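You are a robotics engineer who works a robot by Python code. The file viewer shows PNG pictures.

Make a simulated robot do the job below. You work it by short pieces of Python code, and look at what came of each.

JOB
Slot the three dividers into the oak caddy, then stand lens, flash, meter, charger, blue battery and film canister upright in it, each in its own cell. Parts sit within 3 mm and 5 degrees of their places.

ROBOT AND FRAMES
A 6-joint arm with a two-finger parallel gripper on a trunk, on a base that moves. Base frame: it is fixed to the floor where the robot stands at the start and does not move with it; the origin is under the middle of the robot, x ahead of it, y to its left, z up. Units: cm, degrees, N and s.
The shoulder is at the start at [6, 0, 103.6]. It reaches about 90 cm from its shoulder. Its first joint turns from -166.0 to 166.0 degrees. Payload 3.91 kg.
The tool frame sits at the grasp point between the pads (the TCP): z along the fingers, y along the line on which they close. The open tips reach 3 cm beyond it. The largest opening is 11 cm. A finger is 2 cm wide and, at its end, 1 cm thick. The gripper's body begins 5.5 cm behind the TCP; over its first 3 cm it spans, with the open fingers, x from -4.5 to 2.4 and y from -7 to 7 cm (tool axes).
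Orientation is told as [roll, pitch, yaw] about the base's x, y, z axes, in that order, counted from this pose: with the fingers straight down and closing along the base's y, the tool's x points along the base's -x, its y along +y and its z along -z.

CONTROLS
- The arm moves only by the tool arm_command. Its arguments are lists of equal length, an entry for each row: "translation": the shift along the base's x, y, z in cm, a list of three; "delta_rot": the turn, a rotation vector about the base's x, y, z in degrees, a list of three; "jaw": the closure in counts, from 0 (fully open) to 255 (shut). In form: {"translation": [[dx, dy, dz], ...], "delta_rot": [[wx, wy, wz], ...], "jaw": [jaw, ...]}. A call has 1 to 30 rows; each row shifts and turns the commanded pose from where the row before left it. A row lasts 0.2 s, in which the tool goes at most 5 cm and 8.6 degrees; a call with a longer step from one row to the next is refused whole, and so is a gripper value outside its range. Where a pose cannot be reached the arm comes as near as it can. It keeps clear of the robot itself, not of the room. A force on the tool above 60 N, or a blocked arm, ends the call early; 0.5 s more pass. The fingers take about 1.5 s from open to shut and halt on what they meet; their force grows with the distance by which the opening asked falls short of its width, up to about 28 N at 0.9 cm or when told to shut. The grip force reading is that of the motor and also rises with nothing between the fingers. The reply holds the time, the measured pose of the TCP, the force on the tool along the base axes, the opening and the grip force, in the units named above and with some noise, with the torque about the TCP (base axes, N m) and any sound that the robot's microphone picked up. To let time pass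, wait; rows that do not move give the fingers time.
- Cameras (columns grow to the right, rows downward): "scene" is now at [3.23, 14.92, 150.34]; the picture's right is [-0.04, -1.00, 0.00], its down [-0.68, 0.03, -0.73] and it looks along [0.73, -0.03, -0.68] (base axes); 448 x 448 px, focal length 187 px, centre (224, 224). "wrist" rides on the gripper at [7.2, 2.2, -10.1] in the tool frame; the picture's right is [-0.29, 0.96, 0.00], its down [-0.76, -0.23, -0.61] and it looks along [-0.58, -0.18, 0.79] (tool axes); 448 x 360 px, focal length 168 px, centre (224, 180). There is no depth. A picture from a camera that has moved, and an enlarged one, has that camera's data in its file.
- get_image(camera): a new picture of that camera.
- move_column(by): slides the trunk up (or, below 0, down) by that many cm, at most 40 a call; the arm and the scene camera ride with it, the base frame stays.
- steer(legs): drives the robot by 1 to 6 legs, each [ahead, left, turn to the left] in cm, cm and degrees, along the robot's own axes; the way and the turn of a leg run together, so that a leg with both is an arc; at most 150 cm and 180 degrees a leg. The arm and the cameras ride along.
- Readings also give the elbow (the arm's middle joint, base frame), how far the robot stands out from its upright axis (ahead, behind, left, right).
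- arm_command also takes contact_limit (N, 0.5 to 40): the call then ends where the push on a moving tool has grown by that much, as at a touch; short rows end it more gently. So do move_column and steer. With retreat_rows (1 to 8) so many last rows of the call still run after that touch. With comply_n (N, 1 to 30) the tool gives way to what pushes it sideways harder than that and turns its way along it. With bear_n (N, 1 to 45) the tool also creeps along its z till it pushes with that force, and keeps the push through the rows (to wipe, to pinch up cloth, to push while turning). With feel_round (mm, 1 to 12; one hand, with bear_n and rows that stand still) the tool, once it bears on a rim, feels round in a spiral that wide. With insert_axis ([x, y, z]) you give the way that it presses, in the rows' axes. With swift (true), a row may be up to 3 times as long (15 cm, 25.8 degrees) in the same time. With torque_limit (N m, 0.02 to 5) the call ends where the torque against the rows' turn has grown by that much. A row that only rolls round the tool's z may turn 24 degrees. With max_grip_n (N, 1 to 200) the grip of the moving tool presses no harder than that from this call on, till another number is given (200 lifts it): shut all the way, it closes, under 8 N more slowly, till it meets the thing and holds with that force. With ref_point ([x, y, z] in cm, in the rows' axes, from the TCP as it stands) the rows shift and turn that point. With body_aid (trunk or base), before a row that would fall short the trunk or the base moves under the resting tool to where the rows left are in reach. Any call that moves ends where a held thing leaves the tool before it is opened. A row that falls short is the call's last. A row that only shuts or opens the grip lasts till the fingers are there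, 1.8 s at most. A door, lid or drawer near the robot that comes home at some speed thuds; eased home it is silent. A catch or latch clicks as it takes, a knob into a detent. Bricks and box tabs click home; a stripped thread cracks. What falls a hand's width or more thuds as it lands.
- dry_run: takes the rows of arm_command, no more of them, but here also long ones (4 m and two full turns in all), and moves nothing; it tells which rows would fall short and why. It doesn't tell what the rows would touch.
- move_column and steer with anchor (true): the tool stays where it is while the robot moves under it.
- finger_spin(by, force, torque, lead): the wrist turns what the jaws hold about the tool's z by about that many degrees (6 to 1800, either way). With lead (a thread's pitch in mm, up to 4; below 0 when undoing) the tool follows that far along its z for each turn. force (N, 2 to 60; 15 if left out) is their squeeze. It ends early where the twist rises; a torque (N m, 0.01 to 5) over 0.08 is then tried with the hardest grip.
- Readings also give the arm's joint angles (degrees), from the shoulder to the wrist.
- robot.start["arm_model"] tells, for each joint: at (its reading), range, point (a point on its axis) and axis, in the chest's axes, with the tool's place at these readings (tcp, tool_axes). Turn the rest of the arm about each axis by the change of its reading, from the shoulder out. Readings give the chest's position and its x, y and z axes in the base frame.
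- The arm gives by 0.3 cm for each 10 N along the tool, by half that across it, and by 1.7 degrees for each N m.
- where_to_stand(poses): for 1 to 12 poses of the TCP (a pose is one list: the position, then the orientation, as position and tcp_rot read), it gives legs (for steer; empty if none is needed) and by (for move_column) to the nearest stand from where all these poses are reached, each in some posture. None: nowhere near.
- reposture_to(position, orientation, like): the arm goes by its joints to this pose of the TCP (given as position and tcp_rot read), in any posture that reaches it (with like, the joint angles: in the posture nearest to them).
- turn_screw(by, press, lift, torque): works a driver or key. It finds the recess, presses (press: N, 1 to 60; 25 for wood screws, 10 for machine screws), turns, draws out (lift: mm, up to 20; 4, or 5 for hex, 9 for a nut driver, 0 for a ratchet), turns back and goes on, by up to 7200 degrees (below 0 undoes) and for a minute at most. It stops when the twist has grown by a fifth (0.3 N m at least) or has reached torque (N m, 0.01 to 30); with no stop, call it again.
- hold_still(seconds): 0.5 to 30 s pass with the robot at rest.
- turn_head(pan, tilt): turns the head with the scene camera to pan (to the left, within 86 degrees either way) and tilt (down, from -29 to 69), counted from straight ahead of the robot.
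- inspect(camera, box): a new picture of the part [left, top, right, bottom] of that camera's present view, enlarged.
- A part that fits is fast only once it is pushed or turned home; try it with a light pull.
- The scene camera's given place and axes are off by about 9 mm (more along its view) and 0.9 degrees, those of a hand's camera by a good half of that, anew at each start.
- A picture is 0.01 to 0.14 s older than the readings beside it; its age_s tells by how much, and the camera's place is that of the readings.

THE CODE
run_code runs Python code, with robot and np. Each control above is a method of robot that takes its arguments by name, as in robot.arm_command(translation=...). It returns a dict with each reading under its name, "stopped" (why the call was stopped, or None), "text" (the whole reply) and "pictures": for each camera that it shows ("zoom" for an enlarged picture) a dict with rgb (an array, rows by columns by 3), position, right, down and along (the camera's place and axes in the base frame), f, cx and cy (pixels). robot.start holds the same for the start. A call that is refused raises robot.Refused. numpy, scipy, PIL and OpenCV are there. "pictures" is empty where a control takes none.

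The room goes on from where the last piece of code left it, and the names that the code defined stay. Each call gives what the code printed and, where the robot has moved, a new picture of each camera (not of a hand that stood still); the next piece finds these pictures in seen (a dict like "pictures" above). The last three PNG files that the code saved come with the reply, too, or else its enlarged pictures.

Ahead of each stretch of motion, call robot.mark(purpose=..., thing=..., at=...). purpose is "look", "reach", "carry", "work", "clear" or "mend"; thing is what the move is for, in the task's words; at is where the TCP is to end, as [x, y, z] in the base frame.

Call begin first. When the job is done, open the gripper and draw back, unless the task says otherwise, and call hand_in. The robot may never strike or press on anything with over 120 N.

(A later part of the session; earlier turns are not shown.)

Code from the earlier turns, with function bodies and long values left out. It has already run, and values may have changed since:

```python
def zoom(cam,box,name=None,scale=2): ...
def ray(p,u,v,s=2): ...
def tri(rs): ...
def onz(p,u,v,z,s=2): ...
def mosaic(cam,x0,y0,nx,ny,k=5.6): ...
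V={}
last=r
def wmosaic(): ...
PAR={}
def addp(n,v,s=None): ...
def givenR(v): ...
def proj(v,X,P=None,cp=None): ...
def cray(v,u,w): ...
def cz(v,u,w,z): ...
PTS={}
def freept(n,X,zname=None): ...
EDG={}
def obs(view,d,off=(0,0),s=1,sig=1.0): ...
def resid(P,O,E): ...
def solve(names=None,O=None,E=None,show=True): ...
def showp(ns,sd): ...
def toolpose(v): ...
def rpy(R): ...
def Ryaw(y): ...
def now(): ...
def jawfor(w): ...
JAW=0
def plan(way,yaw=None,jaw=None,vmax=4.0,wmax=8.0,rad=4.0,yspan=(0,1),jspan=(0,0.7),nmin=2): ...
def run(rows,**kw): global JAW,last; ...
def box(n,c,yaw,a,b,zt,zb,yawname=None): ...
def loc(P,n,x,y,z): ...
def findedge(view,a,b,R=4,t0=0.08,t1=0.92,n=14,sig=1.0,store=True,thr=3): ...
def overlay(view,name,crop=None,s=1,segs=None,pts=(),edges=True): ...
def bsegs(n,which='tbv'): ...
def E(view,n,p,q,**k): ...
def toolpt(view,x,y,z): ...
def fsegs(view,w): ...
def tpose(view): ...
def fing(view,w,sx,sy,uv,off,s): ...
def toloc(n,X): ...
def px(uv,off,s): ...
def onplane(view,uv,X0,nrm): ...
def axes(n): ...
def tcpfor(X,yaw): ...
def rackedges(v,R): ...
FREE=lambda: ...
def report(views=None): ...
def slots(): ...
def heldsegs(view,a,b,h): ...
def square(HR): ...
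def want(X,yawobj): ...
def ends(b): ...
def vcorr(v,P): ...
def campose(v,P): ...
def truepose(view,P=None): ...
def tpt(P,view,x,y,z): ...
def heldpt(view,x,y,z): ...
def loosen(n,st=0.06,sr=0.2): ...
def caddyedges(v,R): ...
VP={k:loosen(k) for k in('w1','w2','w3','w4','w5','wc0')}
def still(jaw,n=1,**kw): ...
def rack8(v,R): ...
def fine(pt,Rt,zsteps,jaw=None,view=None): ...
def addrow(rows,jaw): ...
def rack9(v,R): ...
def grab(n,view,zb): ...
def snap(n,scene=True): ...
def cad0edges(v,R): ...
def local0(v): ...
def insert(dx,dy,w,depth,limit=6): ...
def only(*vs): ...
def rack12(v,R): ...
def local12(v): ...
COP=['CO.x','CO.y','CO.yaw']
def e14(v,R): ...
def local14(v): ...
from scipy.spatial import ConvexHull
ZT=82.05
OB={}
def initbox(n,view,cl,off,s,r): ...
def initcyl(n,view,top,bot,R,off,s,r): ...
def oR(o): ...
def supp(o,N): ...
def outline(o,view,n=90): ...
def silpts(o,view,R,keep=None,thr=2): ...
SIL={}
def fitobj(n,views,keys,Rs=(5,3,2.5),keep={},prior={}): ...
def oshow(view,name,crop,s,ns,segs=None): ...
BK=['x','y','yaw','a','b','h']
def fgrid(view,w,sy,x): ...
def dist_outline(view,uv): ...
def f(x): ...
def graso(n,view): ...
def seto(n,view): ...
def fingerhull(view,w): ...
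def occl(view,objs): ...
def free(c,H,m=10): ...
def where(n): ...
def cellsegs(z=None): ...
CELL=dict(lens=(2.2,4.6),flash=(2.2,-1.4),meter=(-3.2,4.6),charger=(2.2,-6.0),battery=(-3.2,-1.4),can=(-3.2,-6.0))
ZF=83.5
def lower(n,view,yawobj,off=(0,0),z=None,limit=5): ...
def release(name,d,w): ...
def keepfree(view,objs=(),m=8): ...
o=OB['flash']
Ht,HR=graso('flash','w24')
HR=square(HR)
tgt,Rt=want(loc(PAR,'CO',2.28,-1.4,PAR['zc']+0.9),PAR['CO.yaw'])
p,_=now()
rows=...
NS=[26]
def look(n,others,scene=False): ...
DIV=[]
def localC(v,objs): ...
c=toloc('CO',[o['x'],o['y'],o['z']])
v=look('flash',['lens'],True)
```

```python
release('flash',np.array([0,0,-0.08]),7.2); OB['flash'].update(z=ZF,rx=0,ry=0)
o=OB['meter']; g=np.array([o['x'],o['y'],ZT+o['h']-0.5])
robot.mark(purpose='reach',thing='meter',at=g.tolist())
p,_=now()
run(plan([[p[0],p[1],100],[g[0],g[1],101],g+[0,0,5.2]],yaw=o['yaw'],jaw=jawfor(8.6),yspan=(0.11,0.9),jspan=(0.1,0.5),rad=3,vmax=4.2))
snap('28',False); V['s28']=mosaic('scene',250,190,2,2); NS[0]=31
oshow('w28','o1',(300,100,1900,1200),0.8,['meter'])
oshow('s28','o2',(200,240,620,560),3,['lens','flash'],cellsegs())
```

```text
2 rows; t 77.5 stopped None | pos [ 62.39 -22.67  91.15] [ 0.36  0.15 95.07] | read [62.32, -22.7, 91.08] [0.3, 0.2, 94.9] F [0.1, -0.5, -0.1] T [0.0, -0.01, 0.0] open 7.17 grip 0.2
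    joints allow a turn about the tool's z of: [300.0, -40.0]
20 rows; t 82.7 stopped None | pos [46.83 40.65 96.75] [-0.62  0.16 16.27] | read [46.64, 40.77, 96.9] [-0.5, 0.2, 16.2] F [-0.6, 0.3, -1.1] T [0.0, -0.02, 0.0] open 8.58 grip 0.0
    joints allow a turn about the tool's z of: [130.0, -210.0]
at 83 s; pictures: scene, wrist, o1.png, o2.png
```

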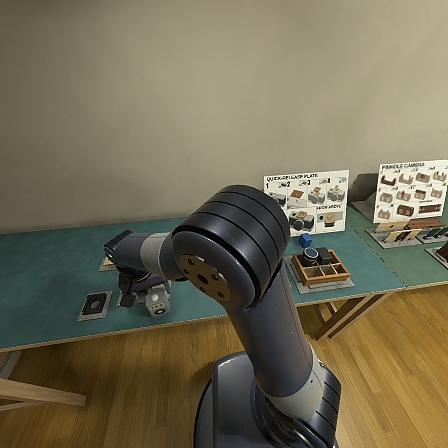

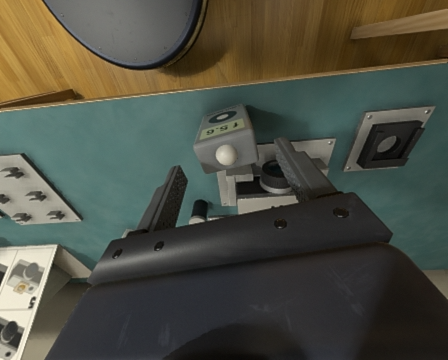

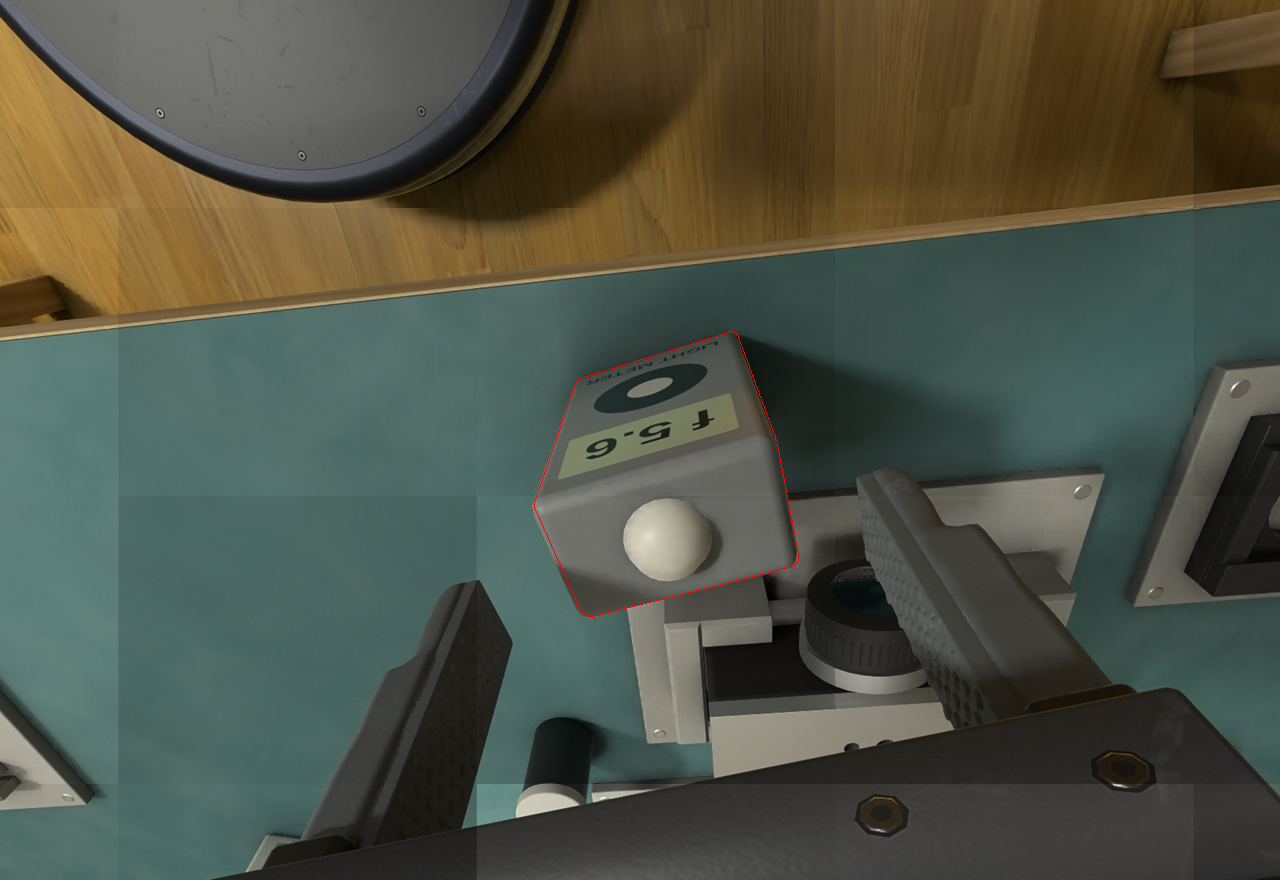

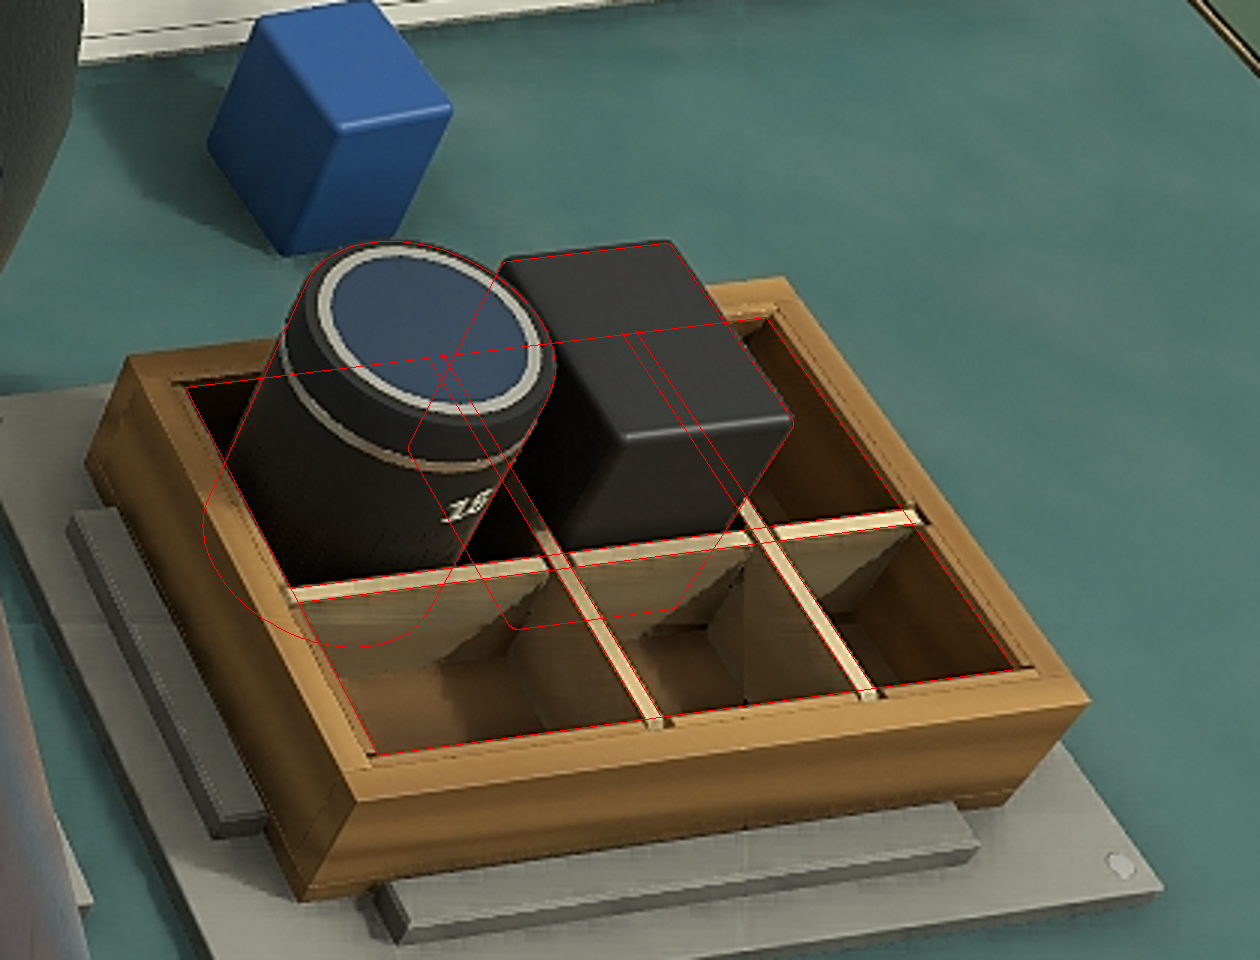

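```python
rows=fine(g,Ryaw(o['yaw']),[1,1.6,1.4,0.6],view='w28'); rows['delta_rot'][0]=[0.6*w for w in rows['delta_rot'][0]]
run(rows)
snap('29',False); x0=(o['x'],o['y']); o.update(a=3.62); fitobj('meter',['w29'],['x','y','yaw','h'],Rs=(8,3,3),keep=keepfree('w29'),prior={'h':0.05})
if len(SIL[('meter','w29')])>60 and np.hypot(o['x']-x0[0],o['y']-x0[1])<0.3:
    r=still(255,max_grip_n=20)
    snap('30',False); Ht,HR=graso('meter','w30'); Ht[1]=0.03; seto('meter','w30'); o.update(z=ZT)
    fitobj('meter',['w30'],['x','y','yaw','h','a'],Rs=(8,4,3),keep=keepfree('w30',m=2),prior={'h':0.05,'a':0.03})
    Ht,HR=graso('meter','w30'); print(Ht,HR)
    oshow('w30','o1',(700,400,1700,1200),1.2,['meter'])
```

```text
corr [ 0.03  0.   -5.  ] [0.64 0.02 0.13]
4 rows; t 83.8 stopped None | pos [46.87 40.52 91.81] [-0.15  0.01 16.3 ] | read [46.74, 40.83, 91.91] [-0.1, 0.2, 16.3] F [0.3, 0.2, 0.9] T [-0.01, -0.01, -0.02] open 8.58 grip 0.0
    joints allow a turn about the tool's z of: [130.0, -210.0]
meter {'x': 46.76, 'y': 40.55, 'z': 82.05, 'yaw': 16.45, 'a': 3.62, 'b': 6.03, 'h': 10.34, 'r': 0.3, 'rx': 0.0, 'ry': 0.0} n 82 med 0.41
1 rows; t 85.4 stopped None | pos [46.89 40.7  91.84] [ 0.18  0.11 16.35] | read [46.78, 40.88, 91.95] [0.1, 0.1, 16.3] F [0.0, -0.7, 2.6] T [0.06, 0.02, 0.05] open 6.08 grip 16.7
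    mean force: [-0.06, 0.14, 1.04]
    joints allow a turn about the tool's z of: [130.0, -210.0]
meter {'x': 46.67, 'y': 40.7, 'z': 82.05, 'yaw': 16.49, 'a': 3.63, 'b': 6.03, 'h': 10.33, 'r': 0.3, 'rx': 0.0, 'ry': 0.0} n 58 med 0.26
[0.19 0.02 9.79] [[-1.  0.  0.]
 [ 0.  1.  0.]
 [-0.  0. -1.]]
at 85 s; pictures: scene, wrist, o1.png
```

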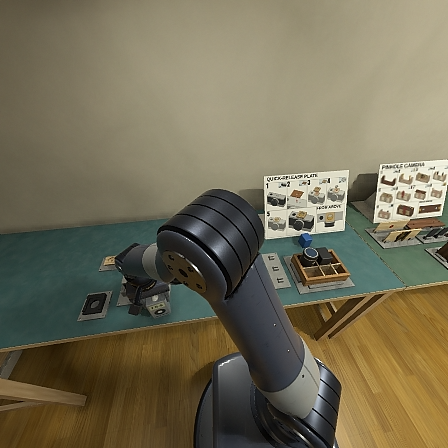

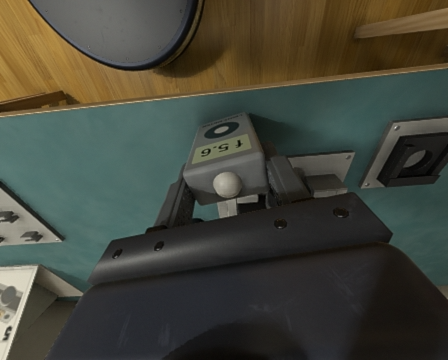

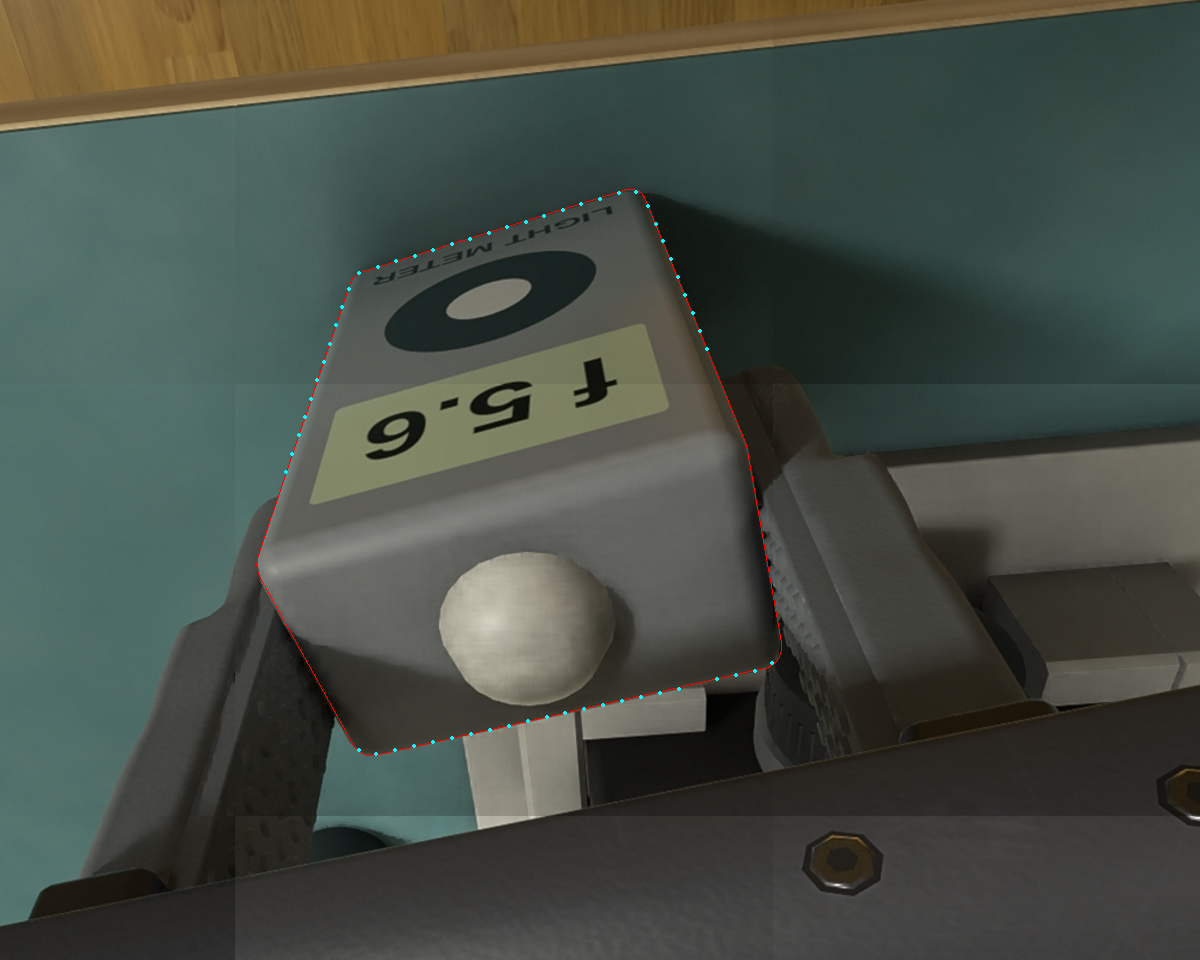

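```python
tgt,Rt=want(loc(PAR,'CO',-3.2,4.62,PAR['zc']+0.8),PAR['CO.yaw']); print(tgt,rpy(Rt))
p,_=now()
rows=plan([[p[0],p[1],99.5],[tgt[0]-1.4,tgt[1]+0.5,101],tgt],yaw=rpy(Rt)[2],yspan=(0.12,0.7),rad=3,vmax=4)
robot.mark(purpose='carry',thing='meter',at=(tgt-[0,0,4.65]).tolist())
run(rows)
v=look('meter',['lens','flash'],True)
oshow(v,'o1',(300,0,1900,1200),0.9,['meter','flash','lens'],cellsegs())
oshow('s'+v[1:],'o2',(200,240,560,560),3,['meter','lens'])
```

```text
[ 56.51 -17.24  97.94] [0.18 0.11 4.74]
19 rows; t 90.3 stopped None | pos [ 56.64 -17.25  97.95] [0.11 0.13 4.95] | read [56.65, -17.17, 97.84] [0.1, 0.2, 4.9] F [-0.2, 0.6, -2.0] T [0.0, -0.01, 0.0] open 6.08 grip 16.0
    joints allow a turn about the tool's z of: [200.0, -130.0]
w31 rms 0.16 []
[ -0.05  -0.11  -0.09   0.04   0.01  -0.1   59.89 -21.52   4.95] 174
meter in caddy [-3.14  4.48 88.07] cell (-3.2, 4.6) yaw 0.04 lean -0.04 0.02
at 90 s; pictures: scene, wrist, o1.png, o2.png
```

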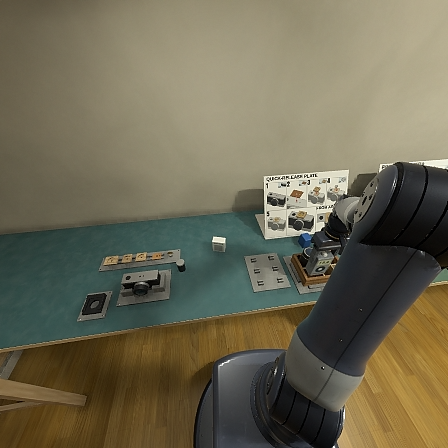

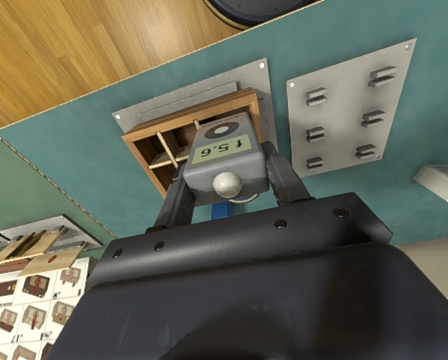

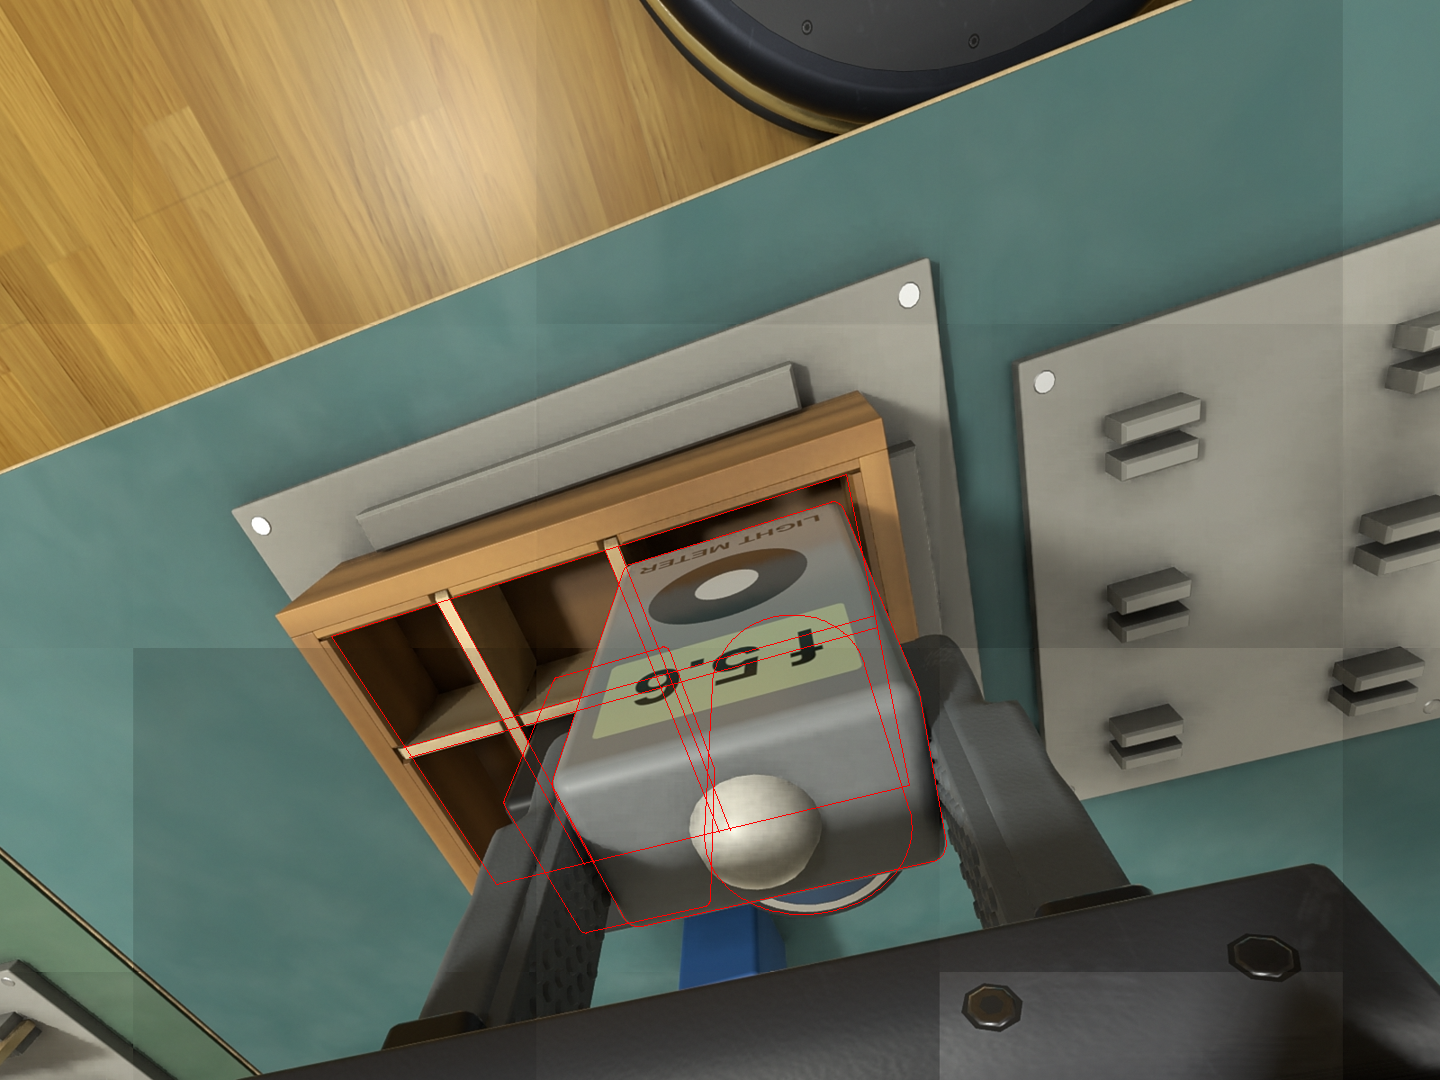

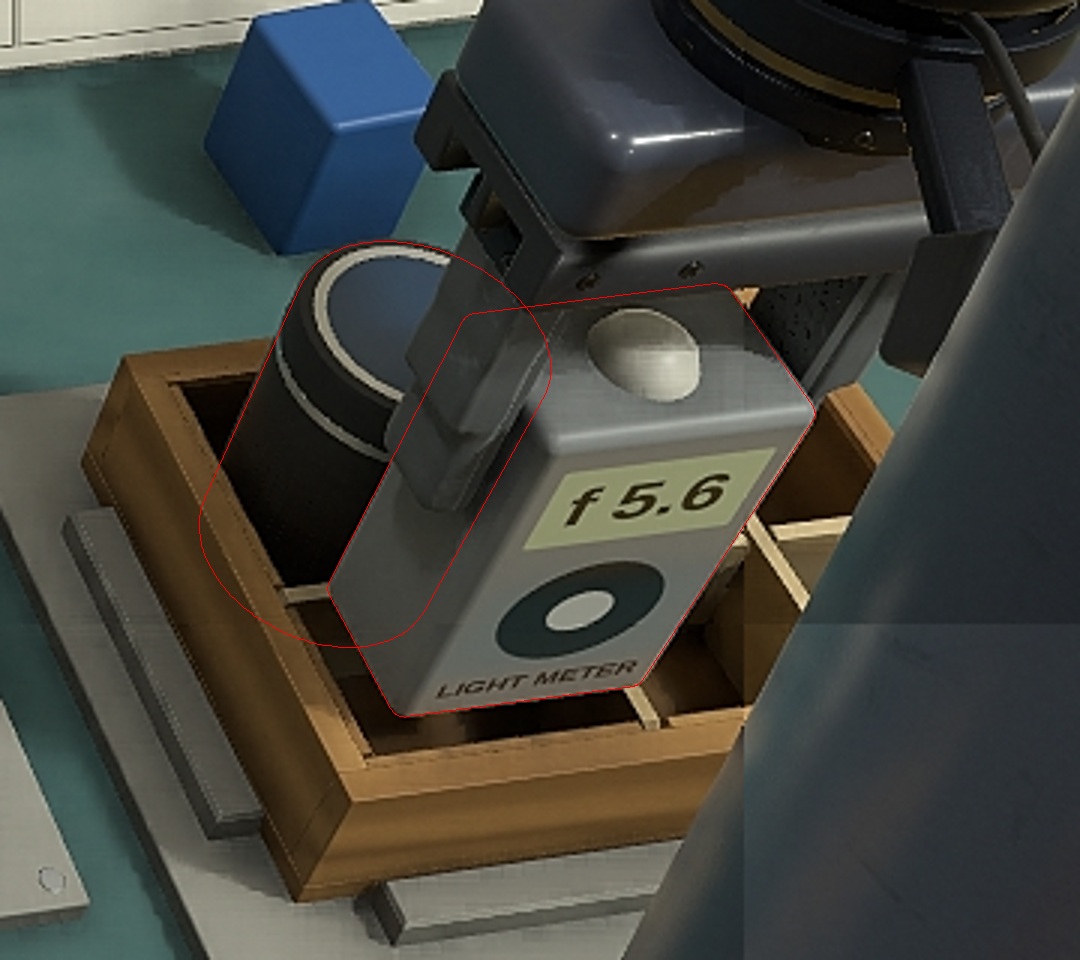

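```python
insert(-0.02,0.12,[0,0,0],88.07-ZF+0.1,limit=5)
v=look('meter',['lens','flash'],True)
oshow(v,'o1',(300,0,1900,1200),0.7,['meter'],cellsegs())
V['sa']=mosaic('scene',130,220,2,2)
for n in('charger','can'): fitobj(n,['sa'],['x','y']+(['yaw'] if n!='can' else []),Rs=(3,))
```

```text
13 rows; t 93.5 stopped stopped in row 13: the force on the tool changed by as much as was asked; the commanded pose now lies on the row's line, as far along as the tool got | pos [ 56.45 -17.16  93.43] [0.12 0.19 4.87] | read [56.45, -17.05, 93.42] [0.1, 0.2, 4.9] F [0.4, -0.9, -1.9] T [0.01, 0.01, 0.0] open 6.08 grip 16.7
    joints allow a turn about the tool's z of: [200.0, -130.0]
    stopped in row 13: the force on the tool changed by as much as was asked; the commanded pose now lies on the row's line, as far along as the tool got
w32 rms 0.18 []
[  0.03   0.01  -0.02   0.03  -0.1   -0.02  59.88 -21.51   4.94] 165
meter in caddy [-3.19  4.69 83.62] cell (-3.2, 4.6) yaw 0.05 lean -0.04 -0.02
charger {'x': 74.32, 'y': 18.96, 'z': 82.05, 'yaw': -11.27, 'a': 3.17, 'b': 5.59, 'h': 6.56, 'r': 0.2, 'rx': 0.0, 'ry': 0.0} n 90 med 0.34
can {'x': 64.18, 'y': 35.27, 'z': 82.05, 'yaw': 0.0, 'a': 3.07, 'b': 2.9, 'h': 5.21, 'r': 0.05, 'rx': 0.0, 'ry': 0.0} n 90 med 0.24
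at 93 s; pictures: scene, wrist, o1.png
```

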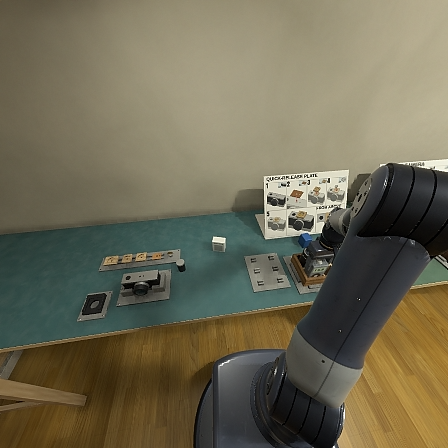

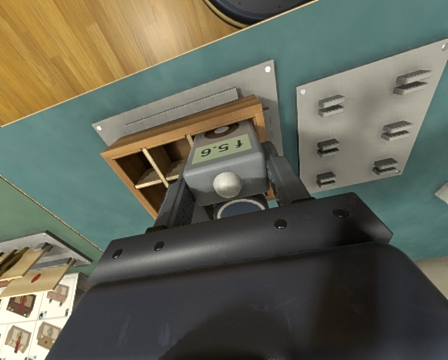

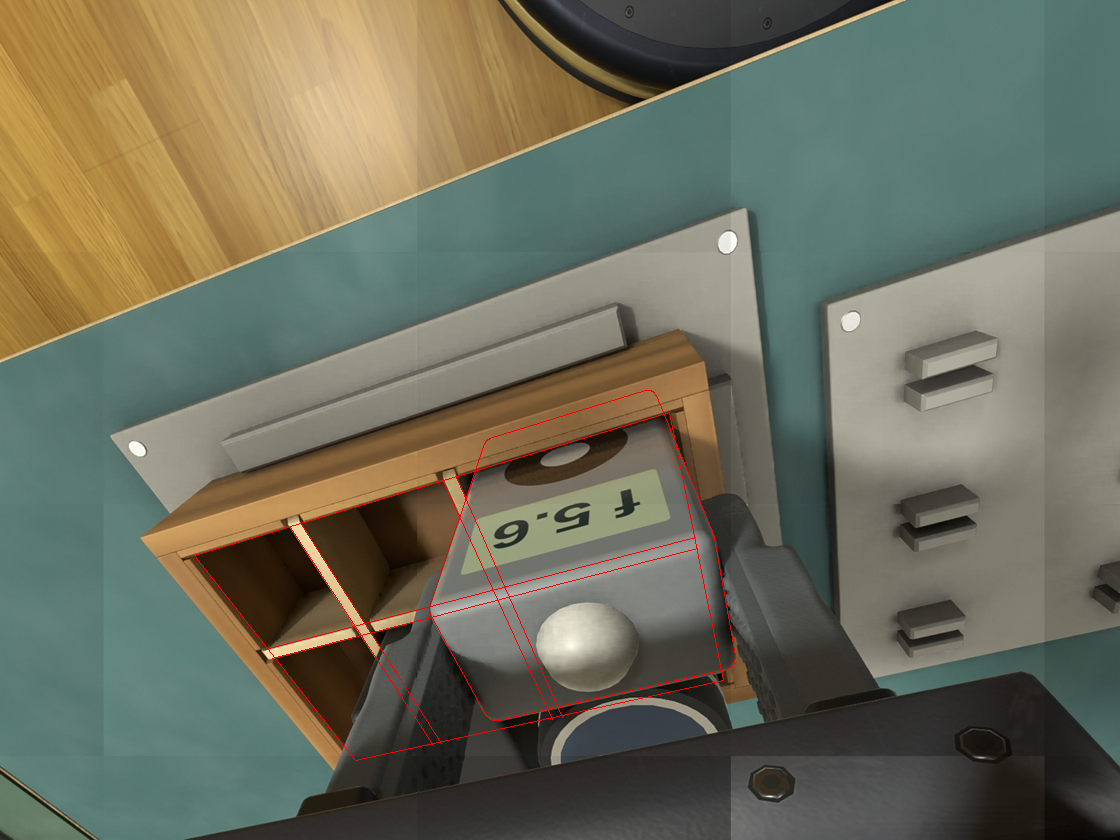

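```python
ZF=83.55
release('meter',np.array([0,0,-0.08]),7.5); OB['meter'].update(z=ZF,rx=0,ry=0); OB['flash']['z']=OB['lens']['z']=ZF
o=OB['charger']; g=np.array([o['x'],o['y'],ZT+o['h']+0.9])
robot.mark(purpose='reach',thing='charger',at=g.tolist())
p,_=now()
run(plan([[p[0],p[1],101.5],[g[0],g[1],98.5],g+[0,0,3.8]],yaw=o['yaw'],jaw=jawfor(8.2),yspan=(0.2,0.9),jspan=(0.15,0.5),rad=3,vmax=4.2))
snap('33',False); NS[0]=36
oshow('w33','o1',(300,100,1900,1200),0.7,['charger'])
```

```text
2 rows; t 94.1 stopped None | pos [ 56.41 -17.17  93.39] [0.12 0.22 4.87] | read [56.41, -17.06, 93.39] [0.1, 0.2, 4.9] F [0.3, 0.6, -0.2] T [-0.01, 0.01, 0.0] open 7.48 grip 0.0
    joints allow a turn about the tool's z of: [200.0, -130.0]
14 rows; t 98.1 stopped None | pos [74.73 18.97 93.13] [ -0.23  -0.29 -11.3 ] | read [74.67, 19.09, 93.16] [-0.4, -0.3, -11.4] F [1.2, -0.3, 0.0] T [0.0, -0.01, -0.03] open 8.19 grip 0.1
    joints allow a turn about the tool's z of: [140.0, -190.0]
at 98 s; pictures: scene, wrist, o1.png
```

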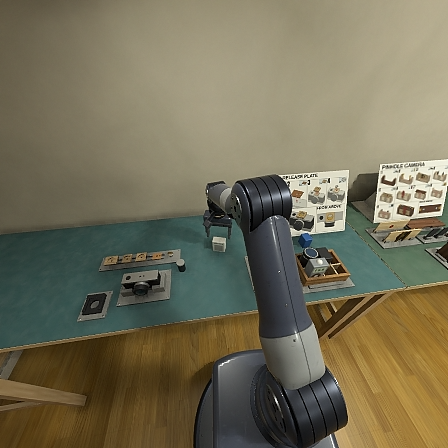

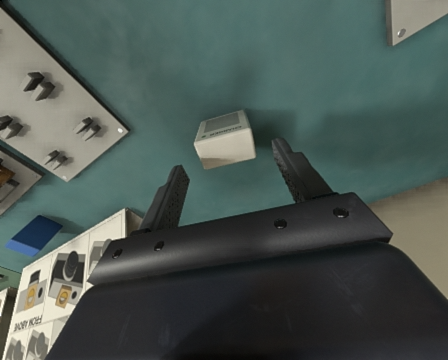

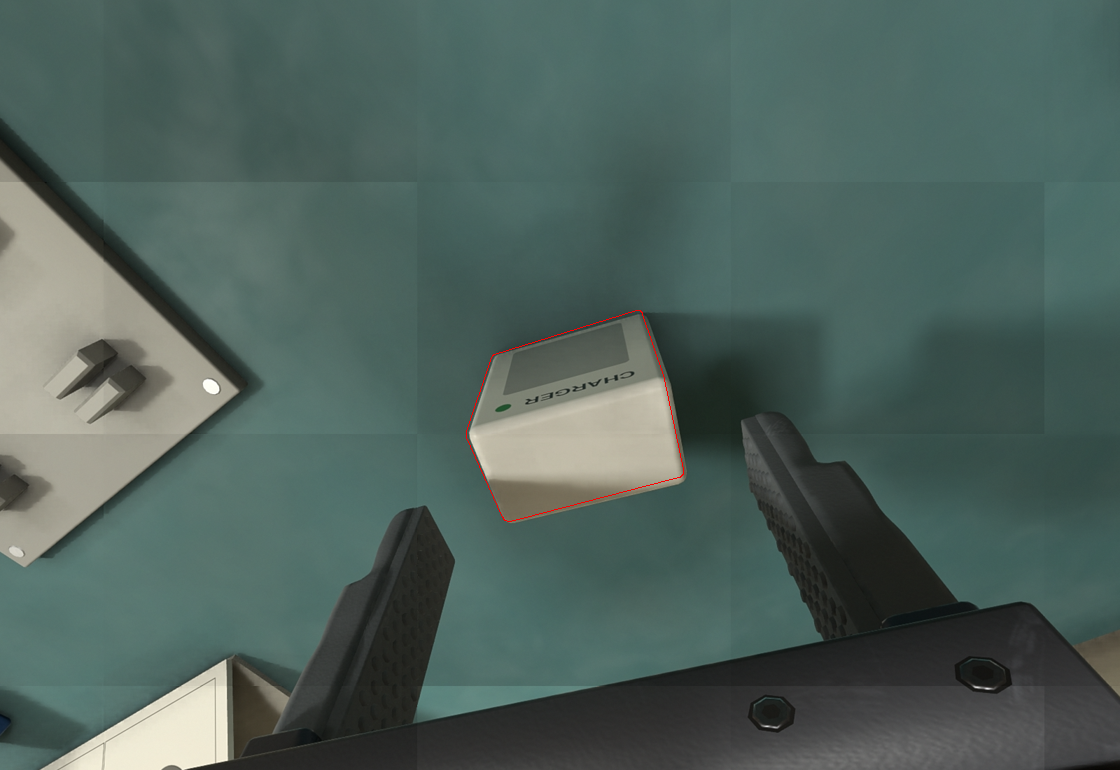

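```python
o.update(a=3.2,b=5.62,h=6.65)
fitobj('charger',['w33'],['x','y','yaw'],Rs=(8,3,3))
g=np.array([o['x'],o['y'],ZT+o['h']+0.9])
run(fine(g,Ryaw(-11.3),[1,1.6,1.2,0.5],view='w33'))
snap('34',False); x0=(o['x'],o['y']); fitobj('charger',['w34'],['x','y','yaw','h'],Rs=(8,3,3),keep=keepfree('w34'),prior={'h':0.05})
if len(SIL[('charger','w34')])>60 and np.hypot(o['x']-x0[0],o['y']-x0[1])<0.3:
    r=still(255,max_grip_n=20)
    snap('35',False); Ht,HR=graso('charger','w35'); Ht[1]=0.03; seto('charger','w35'); o.update(z=ZT)
    fitobj('charger',['w35'],['x','y','yaw','h','a'],Rs=(8,4,3),keep=keepfree('w35',m=2),prior={'h':0.05,'a':0.03})
    Ht,HR=graso('charger','w35'); print(Ht,HR)
    oshow('w35','o1',(700,400,1700,1200),1,['charger'])
```

```text
charger {'x': 74.4, 'y': 19.01, 'z': 82.05, 'yaw': -11.3, 'a': 3.2, 'b': 5.62, 'h': 6.65, 'r': 0.2, 'rx': 0.0, 'ry': 0.0} n 89 med 0.9
  corr [-0.34  0.04 -3.53] [ 0.29  0.24 -0.  ]
4 rows; t 99.1 stopped None | pos [73.99 18.93 89.77] [ -0.06   0.04 -11.26] | read [74.04, 19.05, 89.73] [0.2, 0.1, -11.4] F [0.1, -0.2, 0.3] T [0.0, -0.01, -0.04] open 8.19 grip 0.0
    joints allow a turn about the tool's z of: [140.0, -190.0]
charger {'x': 74.22, 'y': 18.99, 'z': 82.05, 'yaw': -12.26, 'a': 3.2, 'b': 5.62, 'h': 6.59, 'r': 0.2, 'rx': 0.0, 'ry': 0.0} n 90 med 0.51
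1 rows; t 100.5 stopped None | pos [74.04 18.87 89.73] [ -0.08   0.22 -11.38] | read [74.0, 19.25, 89.79] [-0.1, 0.2, -11.5] F [-0.1, 0.6, 0.9] T [0.0, 0.0, 0.01] open 5.66 grip 18.2
    mean force: [-0.03, -0.07, 0.05]
    joints allow a turn about the tool's z of: [140.0, -190.0]
charger {'x': 74.27, 'y': 18.86, 'z': 82.05, 'yaw': -12.86, 'a': 3.2, 'b': 5.62, 'h': 6.52, 'r': 0.2, 'rx': 0.0, 'ry': -0.0} n 60 med 0.29
[-0.25  0.05  7.68] [[-1.   -0.03  0.  ]
 [-0.03  1.   -0.  ]
 [-0.   -0.   -1.  ]]
at 101 s; pictures: scene, wrist, o1.png
```

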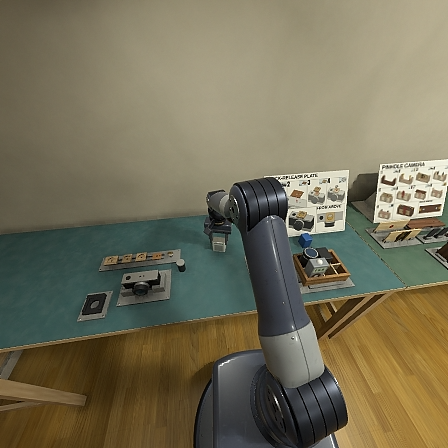

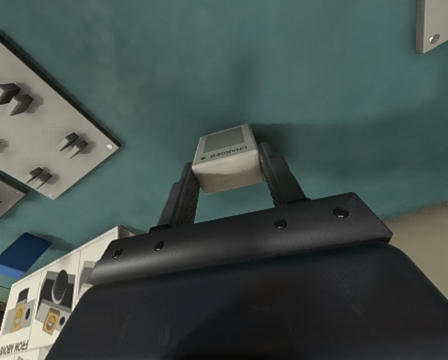

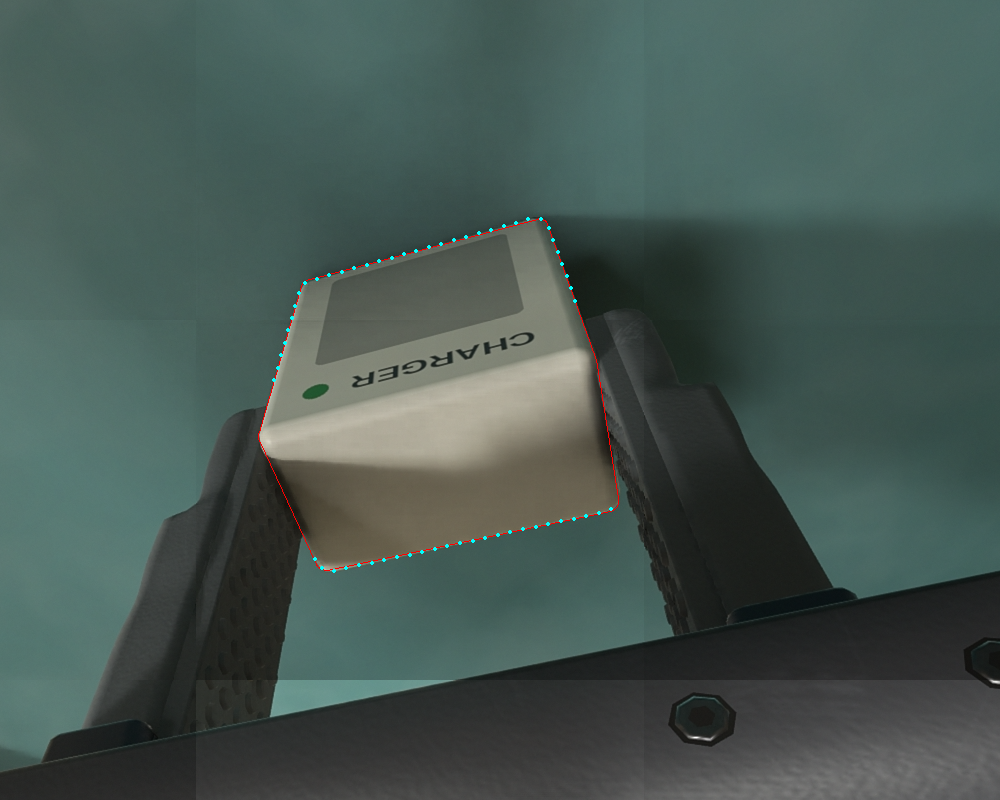

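```python
tgt,Rt=want(loc(PAR,'CO',2.25,-6.0,PAR['zc']+0.8),PAR['CO.yaw']+90); print(tgt,rpy(Rt))
p,_=now()
rows=plan([[p[0],p[1],97],[tgt[0]+4,tgt[1]+17,103],[tgt[0],tgt[1]-0.4,103],tgt],yaw=rpy(Rt)[2],yspan=(0.08,0.78),rad=2.5,vmax=3.8)
rows=addrow(rows,JAW)
print(robot.dry_run(**rows)['text'])
robot.mark(purpose='carry',thing='charger',at=(tgt-[0,0,4.6]).tolist())
run(rows)
v=look('charger',['lens','flash','meter'],True)
fitobj('charger',[v],['x','y','yaw'],Rs=(6,3,3),keep=keepfree(v,m=2)); where('charger')
oshow(v,'o1',(300,0,1900,1200),0.9,['charger','flash','meter'],cellsegs())
oshow('s'+v[1:],'o2',(200,240,560,560),3,['meter','charger'])
```

```text
[ 62.7  -27.52  95.83] [-0.08  0.22 96.41]
every row is in reach
21 rows; t 105.9 stopped None | pos [ 62.74 -27.67  95.96] [ 0.03 -0.25 96.67] | read [62.67, -27.54, 95.98] [0.1, -0.2, 96.6] F [-0.2, -0.5, -1.2] T [0.02, 0.0, -0.04] open 5.66 grip 18.3
    joints allow a turn about the tool's z of: [300.0, -30.0]
w36 rms 0.36 []
[ -0.02   0.08  -0.13   0.15   0.07  -0.09  59.86 -21.52   4.95] 90
charger in caddy [ 2.25 -5.97 88.16] cell (2.2, -6.0) yaw 90.15 lean 0.6 0.23
charger {'x': 62.61, 'y': -27.27, 'z': 88.16, 'yaw': 96.0, 'a': 3.2, 'b': 5.62, 'h': 6.52, 'r': 0.2, 'rx': 0.6, 'ry': 0.23} n 60 med 0.36
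charger in caddy [ 2.24 -5.97 88.16] cell (2.2, -6.0) yaw 91.05 lean 0.6 0.23
at 106 s; pictures: scene, wrist, o1.png, o2.png
```

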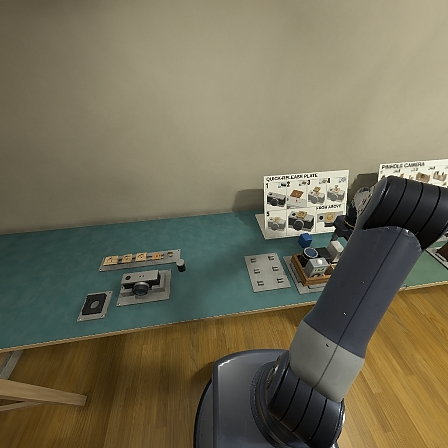

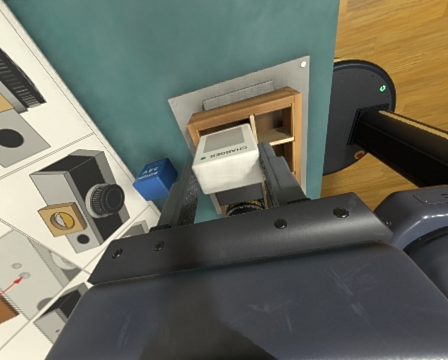

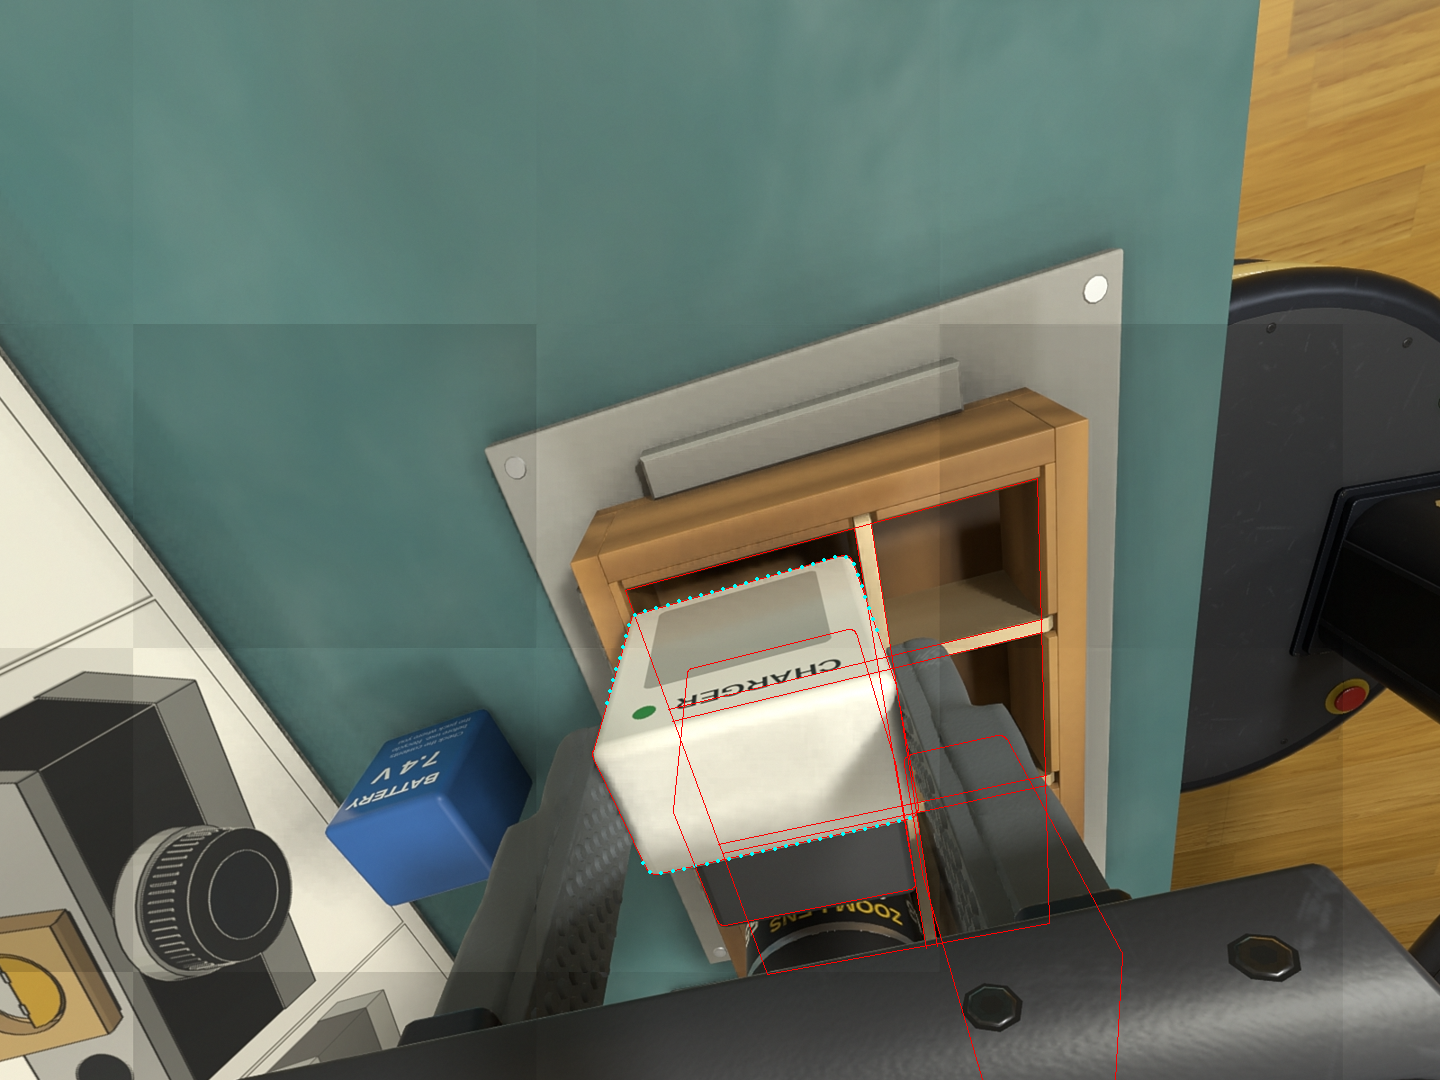

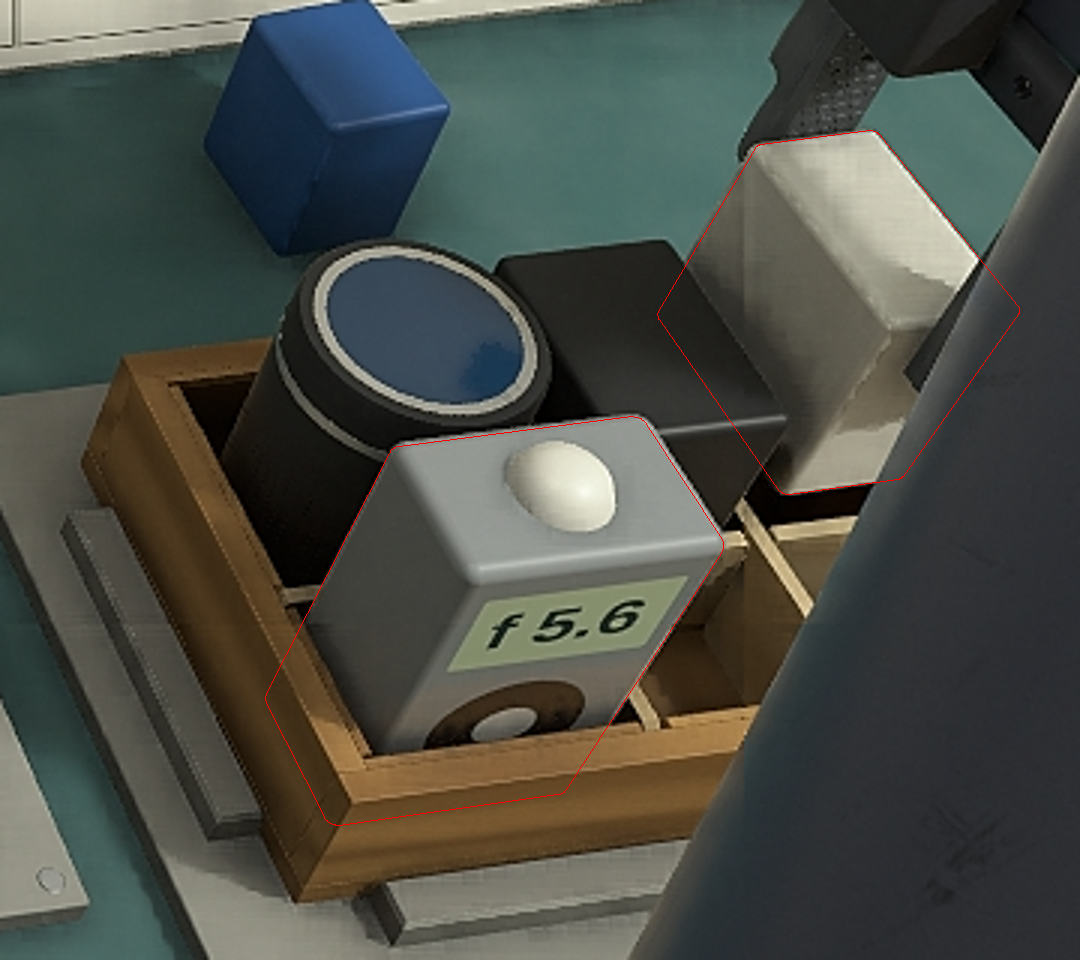

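```python
Ht,HR=graso('charger',v)
insert(0.03,0.0,[-0.35,0,-1.0],88.16-ZF+0.15,limit=5)
v=look('charger',['lens','flash','meter'],True)
oshow(v,'o1',(300,0,1900,1200),0.7,['charger','battery'],cellsegs())
fitobj('battery',['s0','s1','w1','w5','w25','w26','w27'],BK+['r'],Rs=(4,3))
```

```text
14 rows; t 109.1 stopped stopped in row 13: the force on the tool changed by as much as was asked; the commanded pose now lies on the row's line, as far along as the tool got | pos [ 62.7  -27.45  91.38] [ 0.28  0.16 95.61] | read [62.58, -27.36, 91.49] [0.2, 0.1, 95.6] F [0.4, 0.1, 0.1] T [-0.01, 0.06, -0.04] open 5.66 grip 18.3
    joints allow a turn about the tool's z of: [300.0, -40.0]
    stopped in row 13: the force on the tool changed by as much as was asked; the commanded pose now lies on the row's line, as far along as the tool got
w37 rms 0.38 [(('CO:frt', 'CO:flt'), -1.3)]
[ -0.05   0.01  -0.04  -0.01   0.04  -0.05  59.88 -21.5    4.88] 71
charger in caddy [ 2.14 -5.93 83.66] cell (2.2, -6.0) yaw 90.1 lean 0.01 0.4
battery {'x': 74.84, 'y': -21.58, 'z': 82.05, 'yaw': 8.79, 'a': 4.42, 'b': 3.56, 'h': 5.42, 'r': 0.13, 'rx': 0.0, 'ry': 0.0} n 620 med 0.44
at 109 s; pictures: scene, wrist, o1.png
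```

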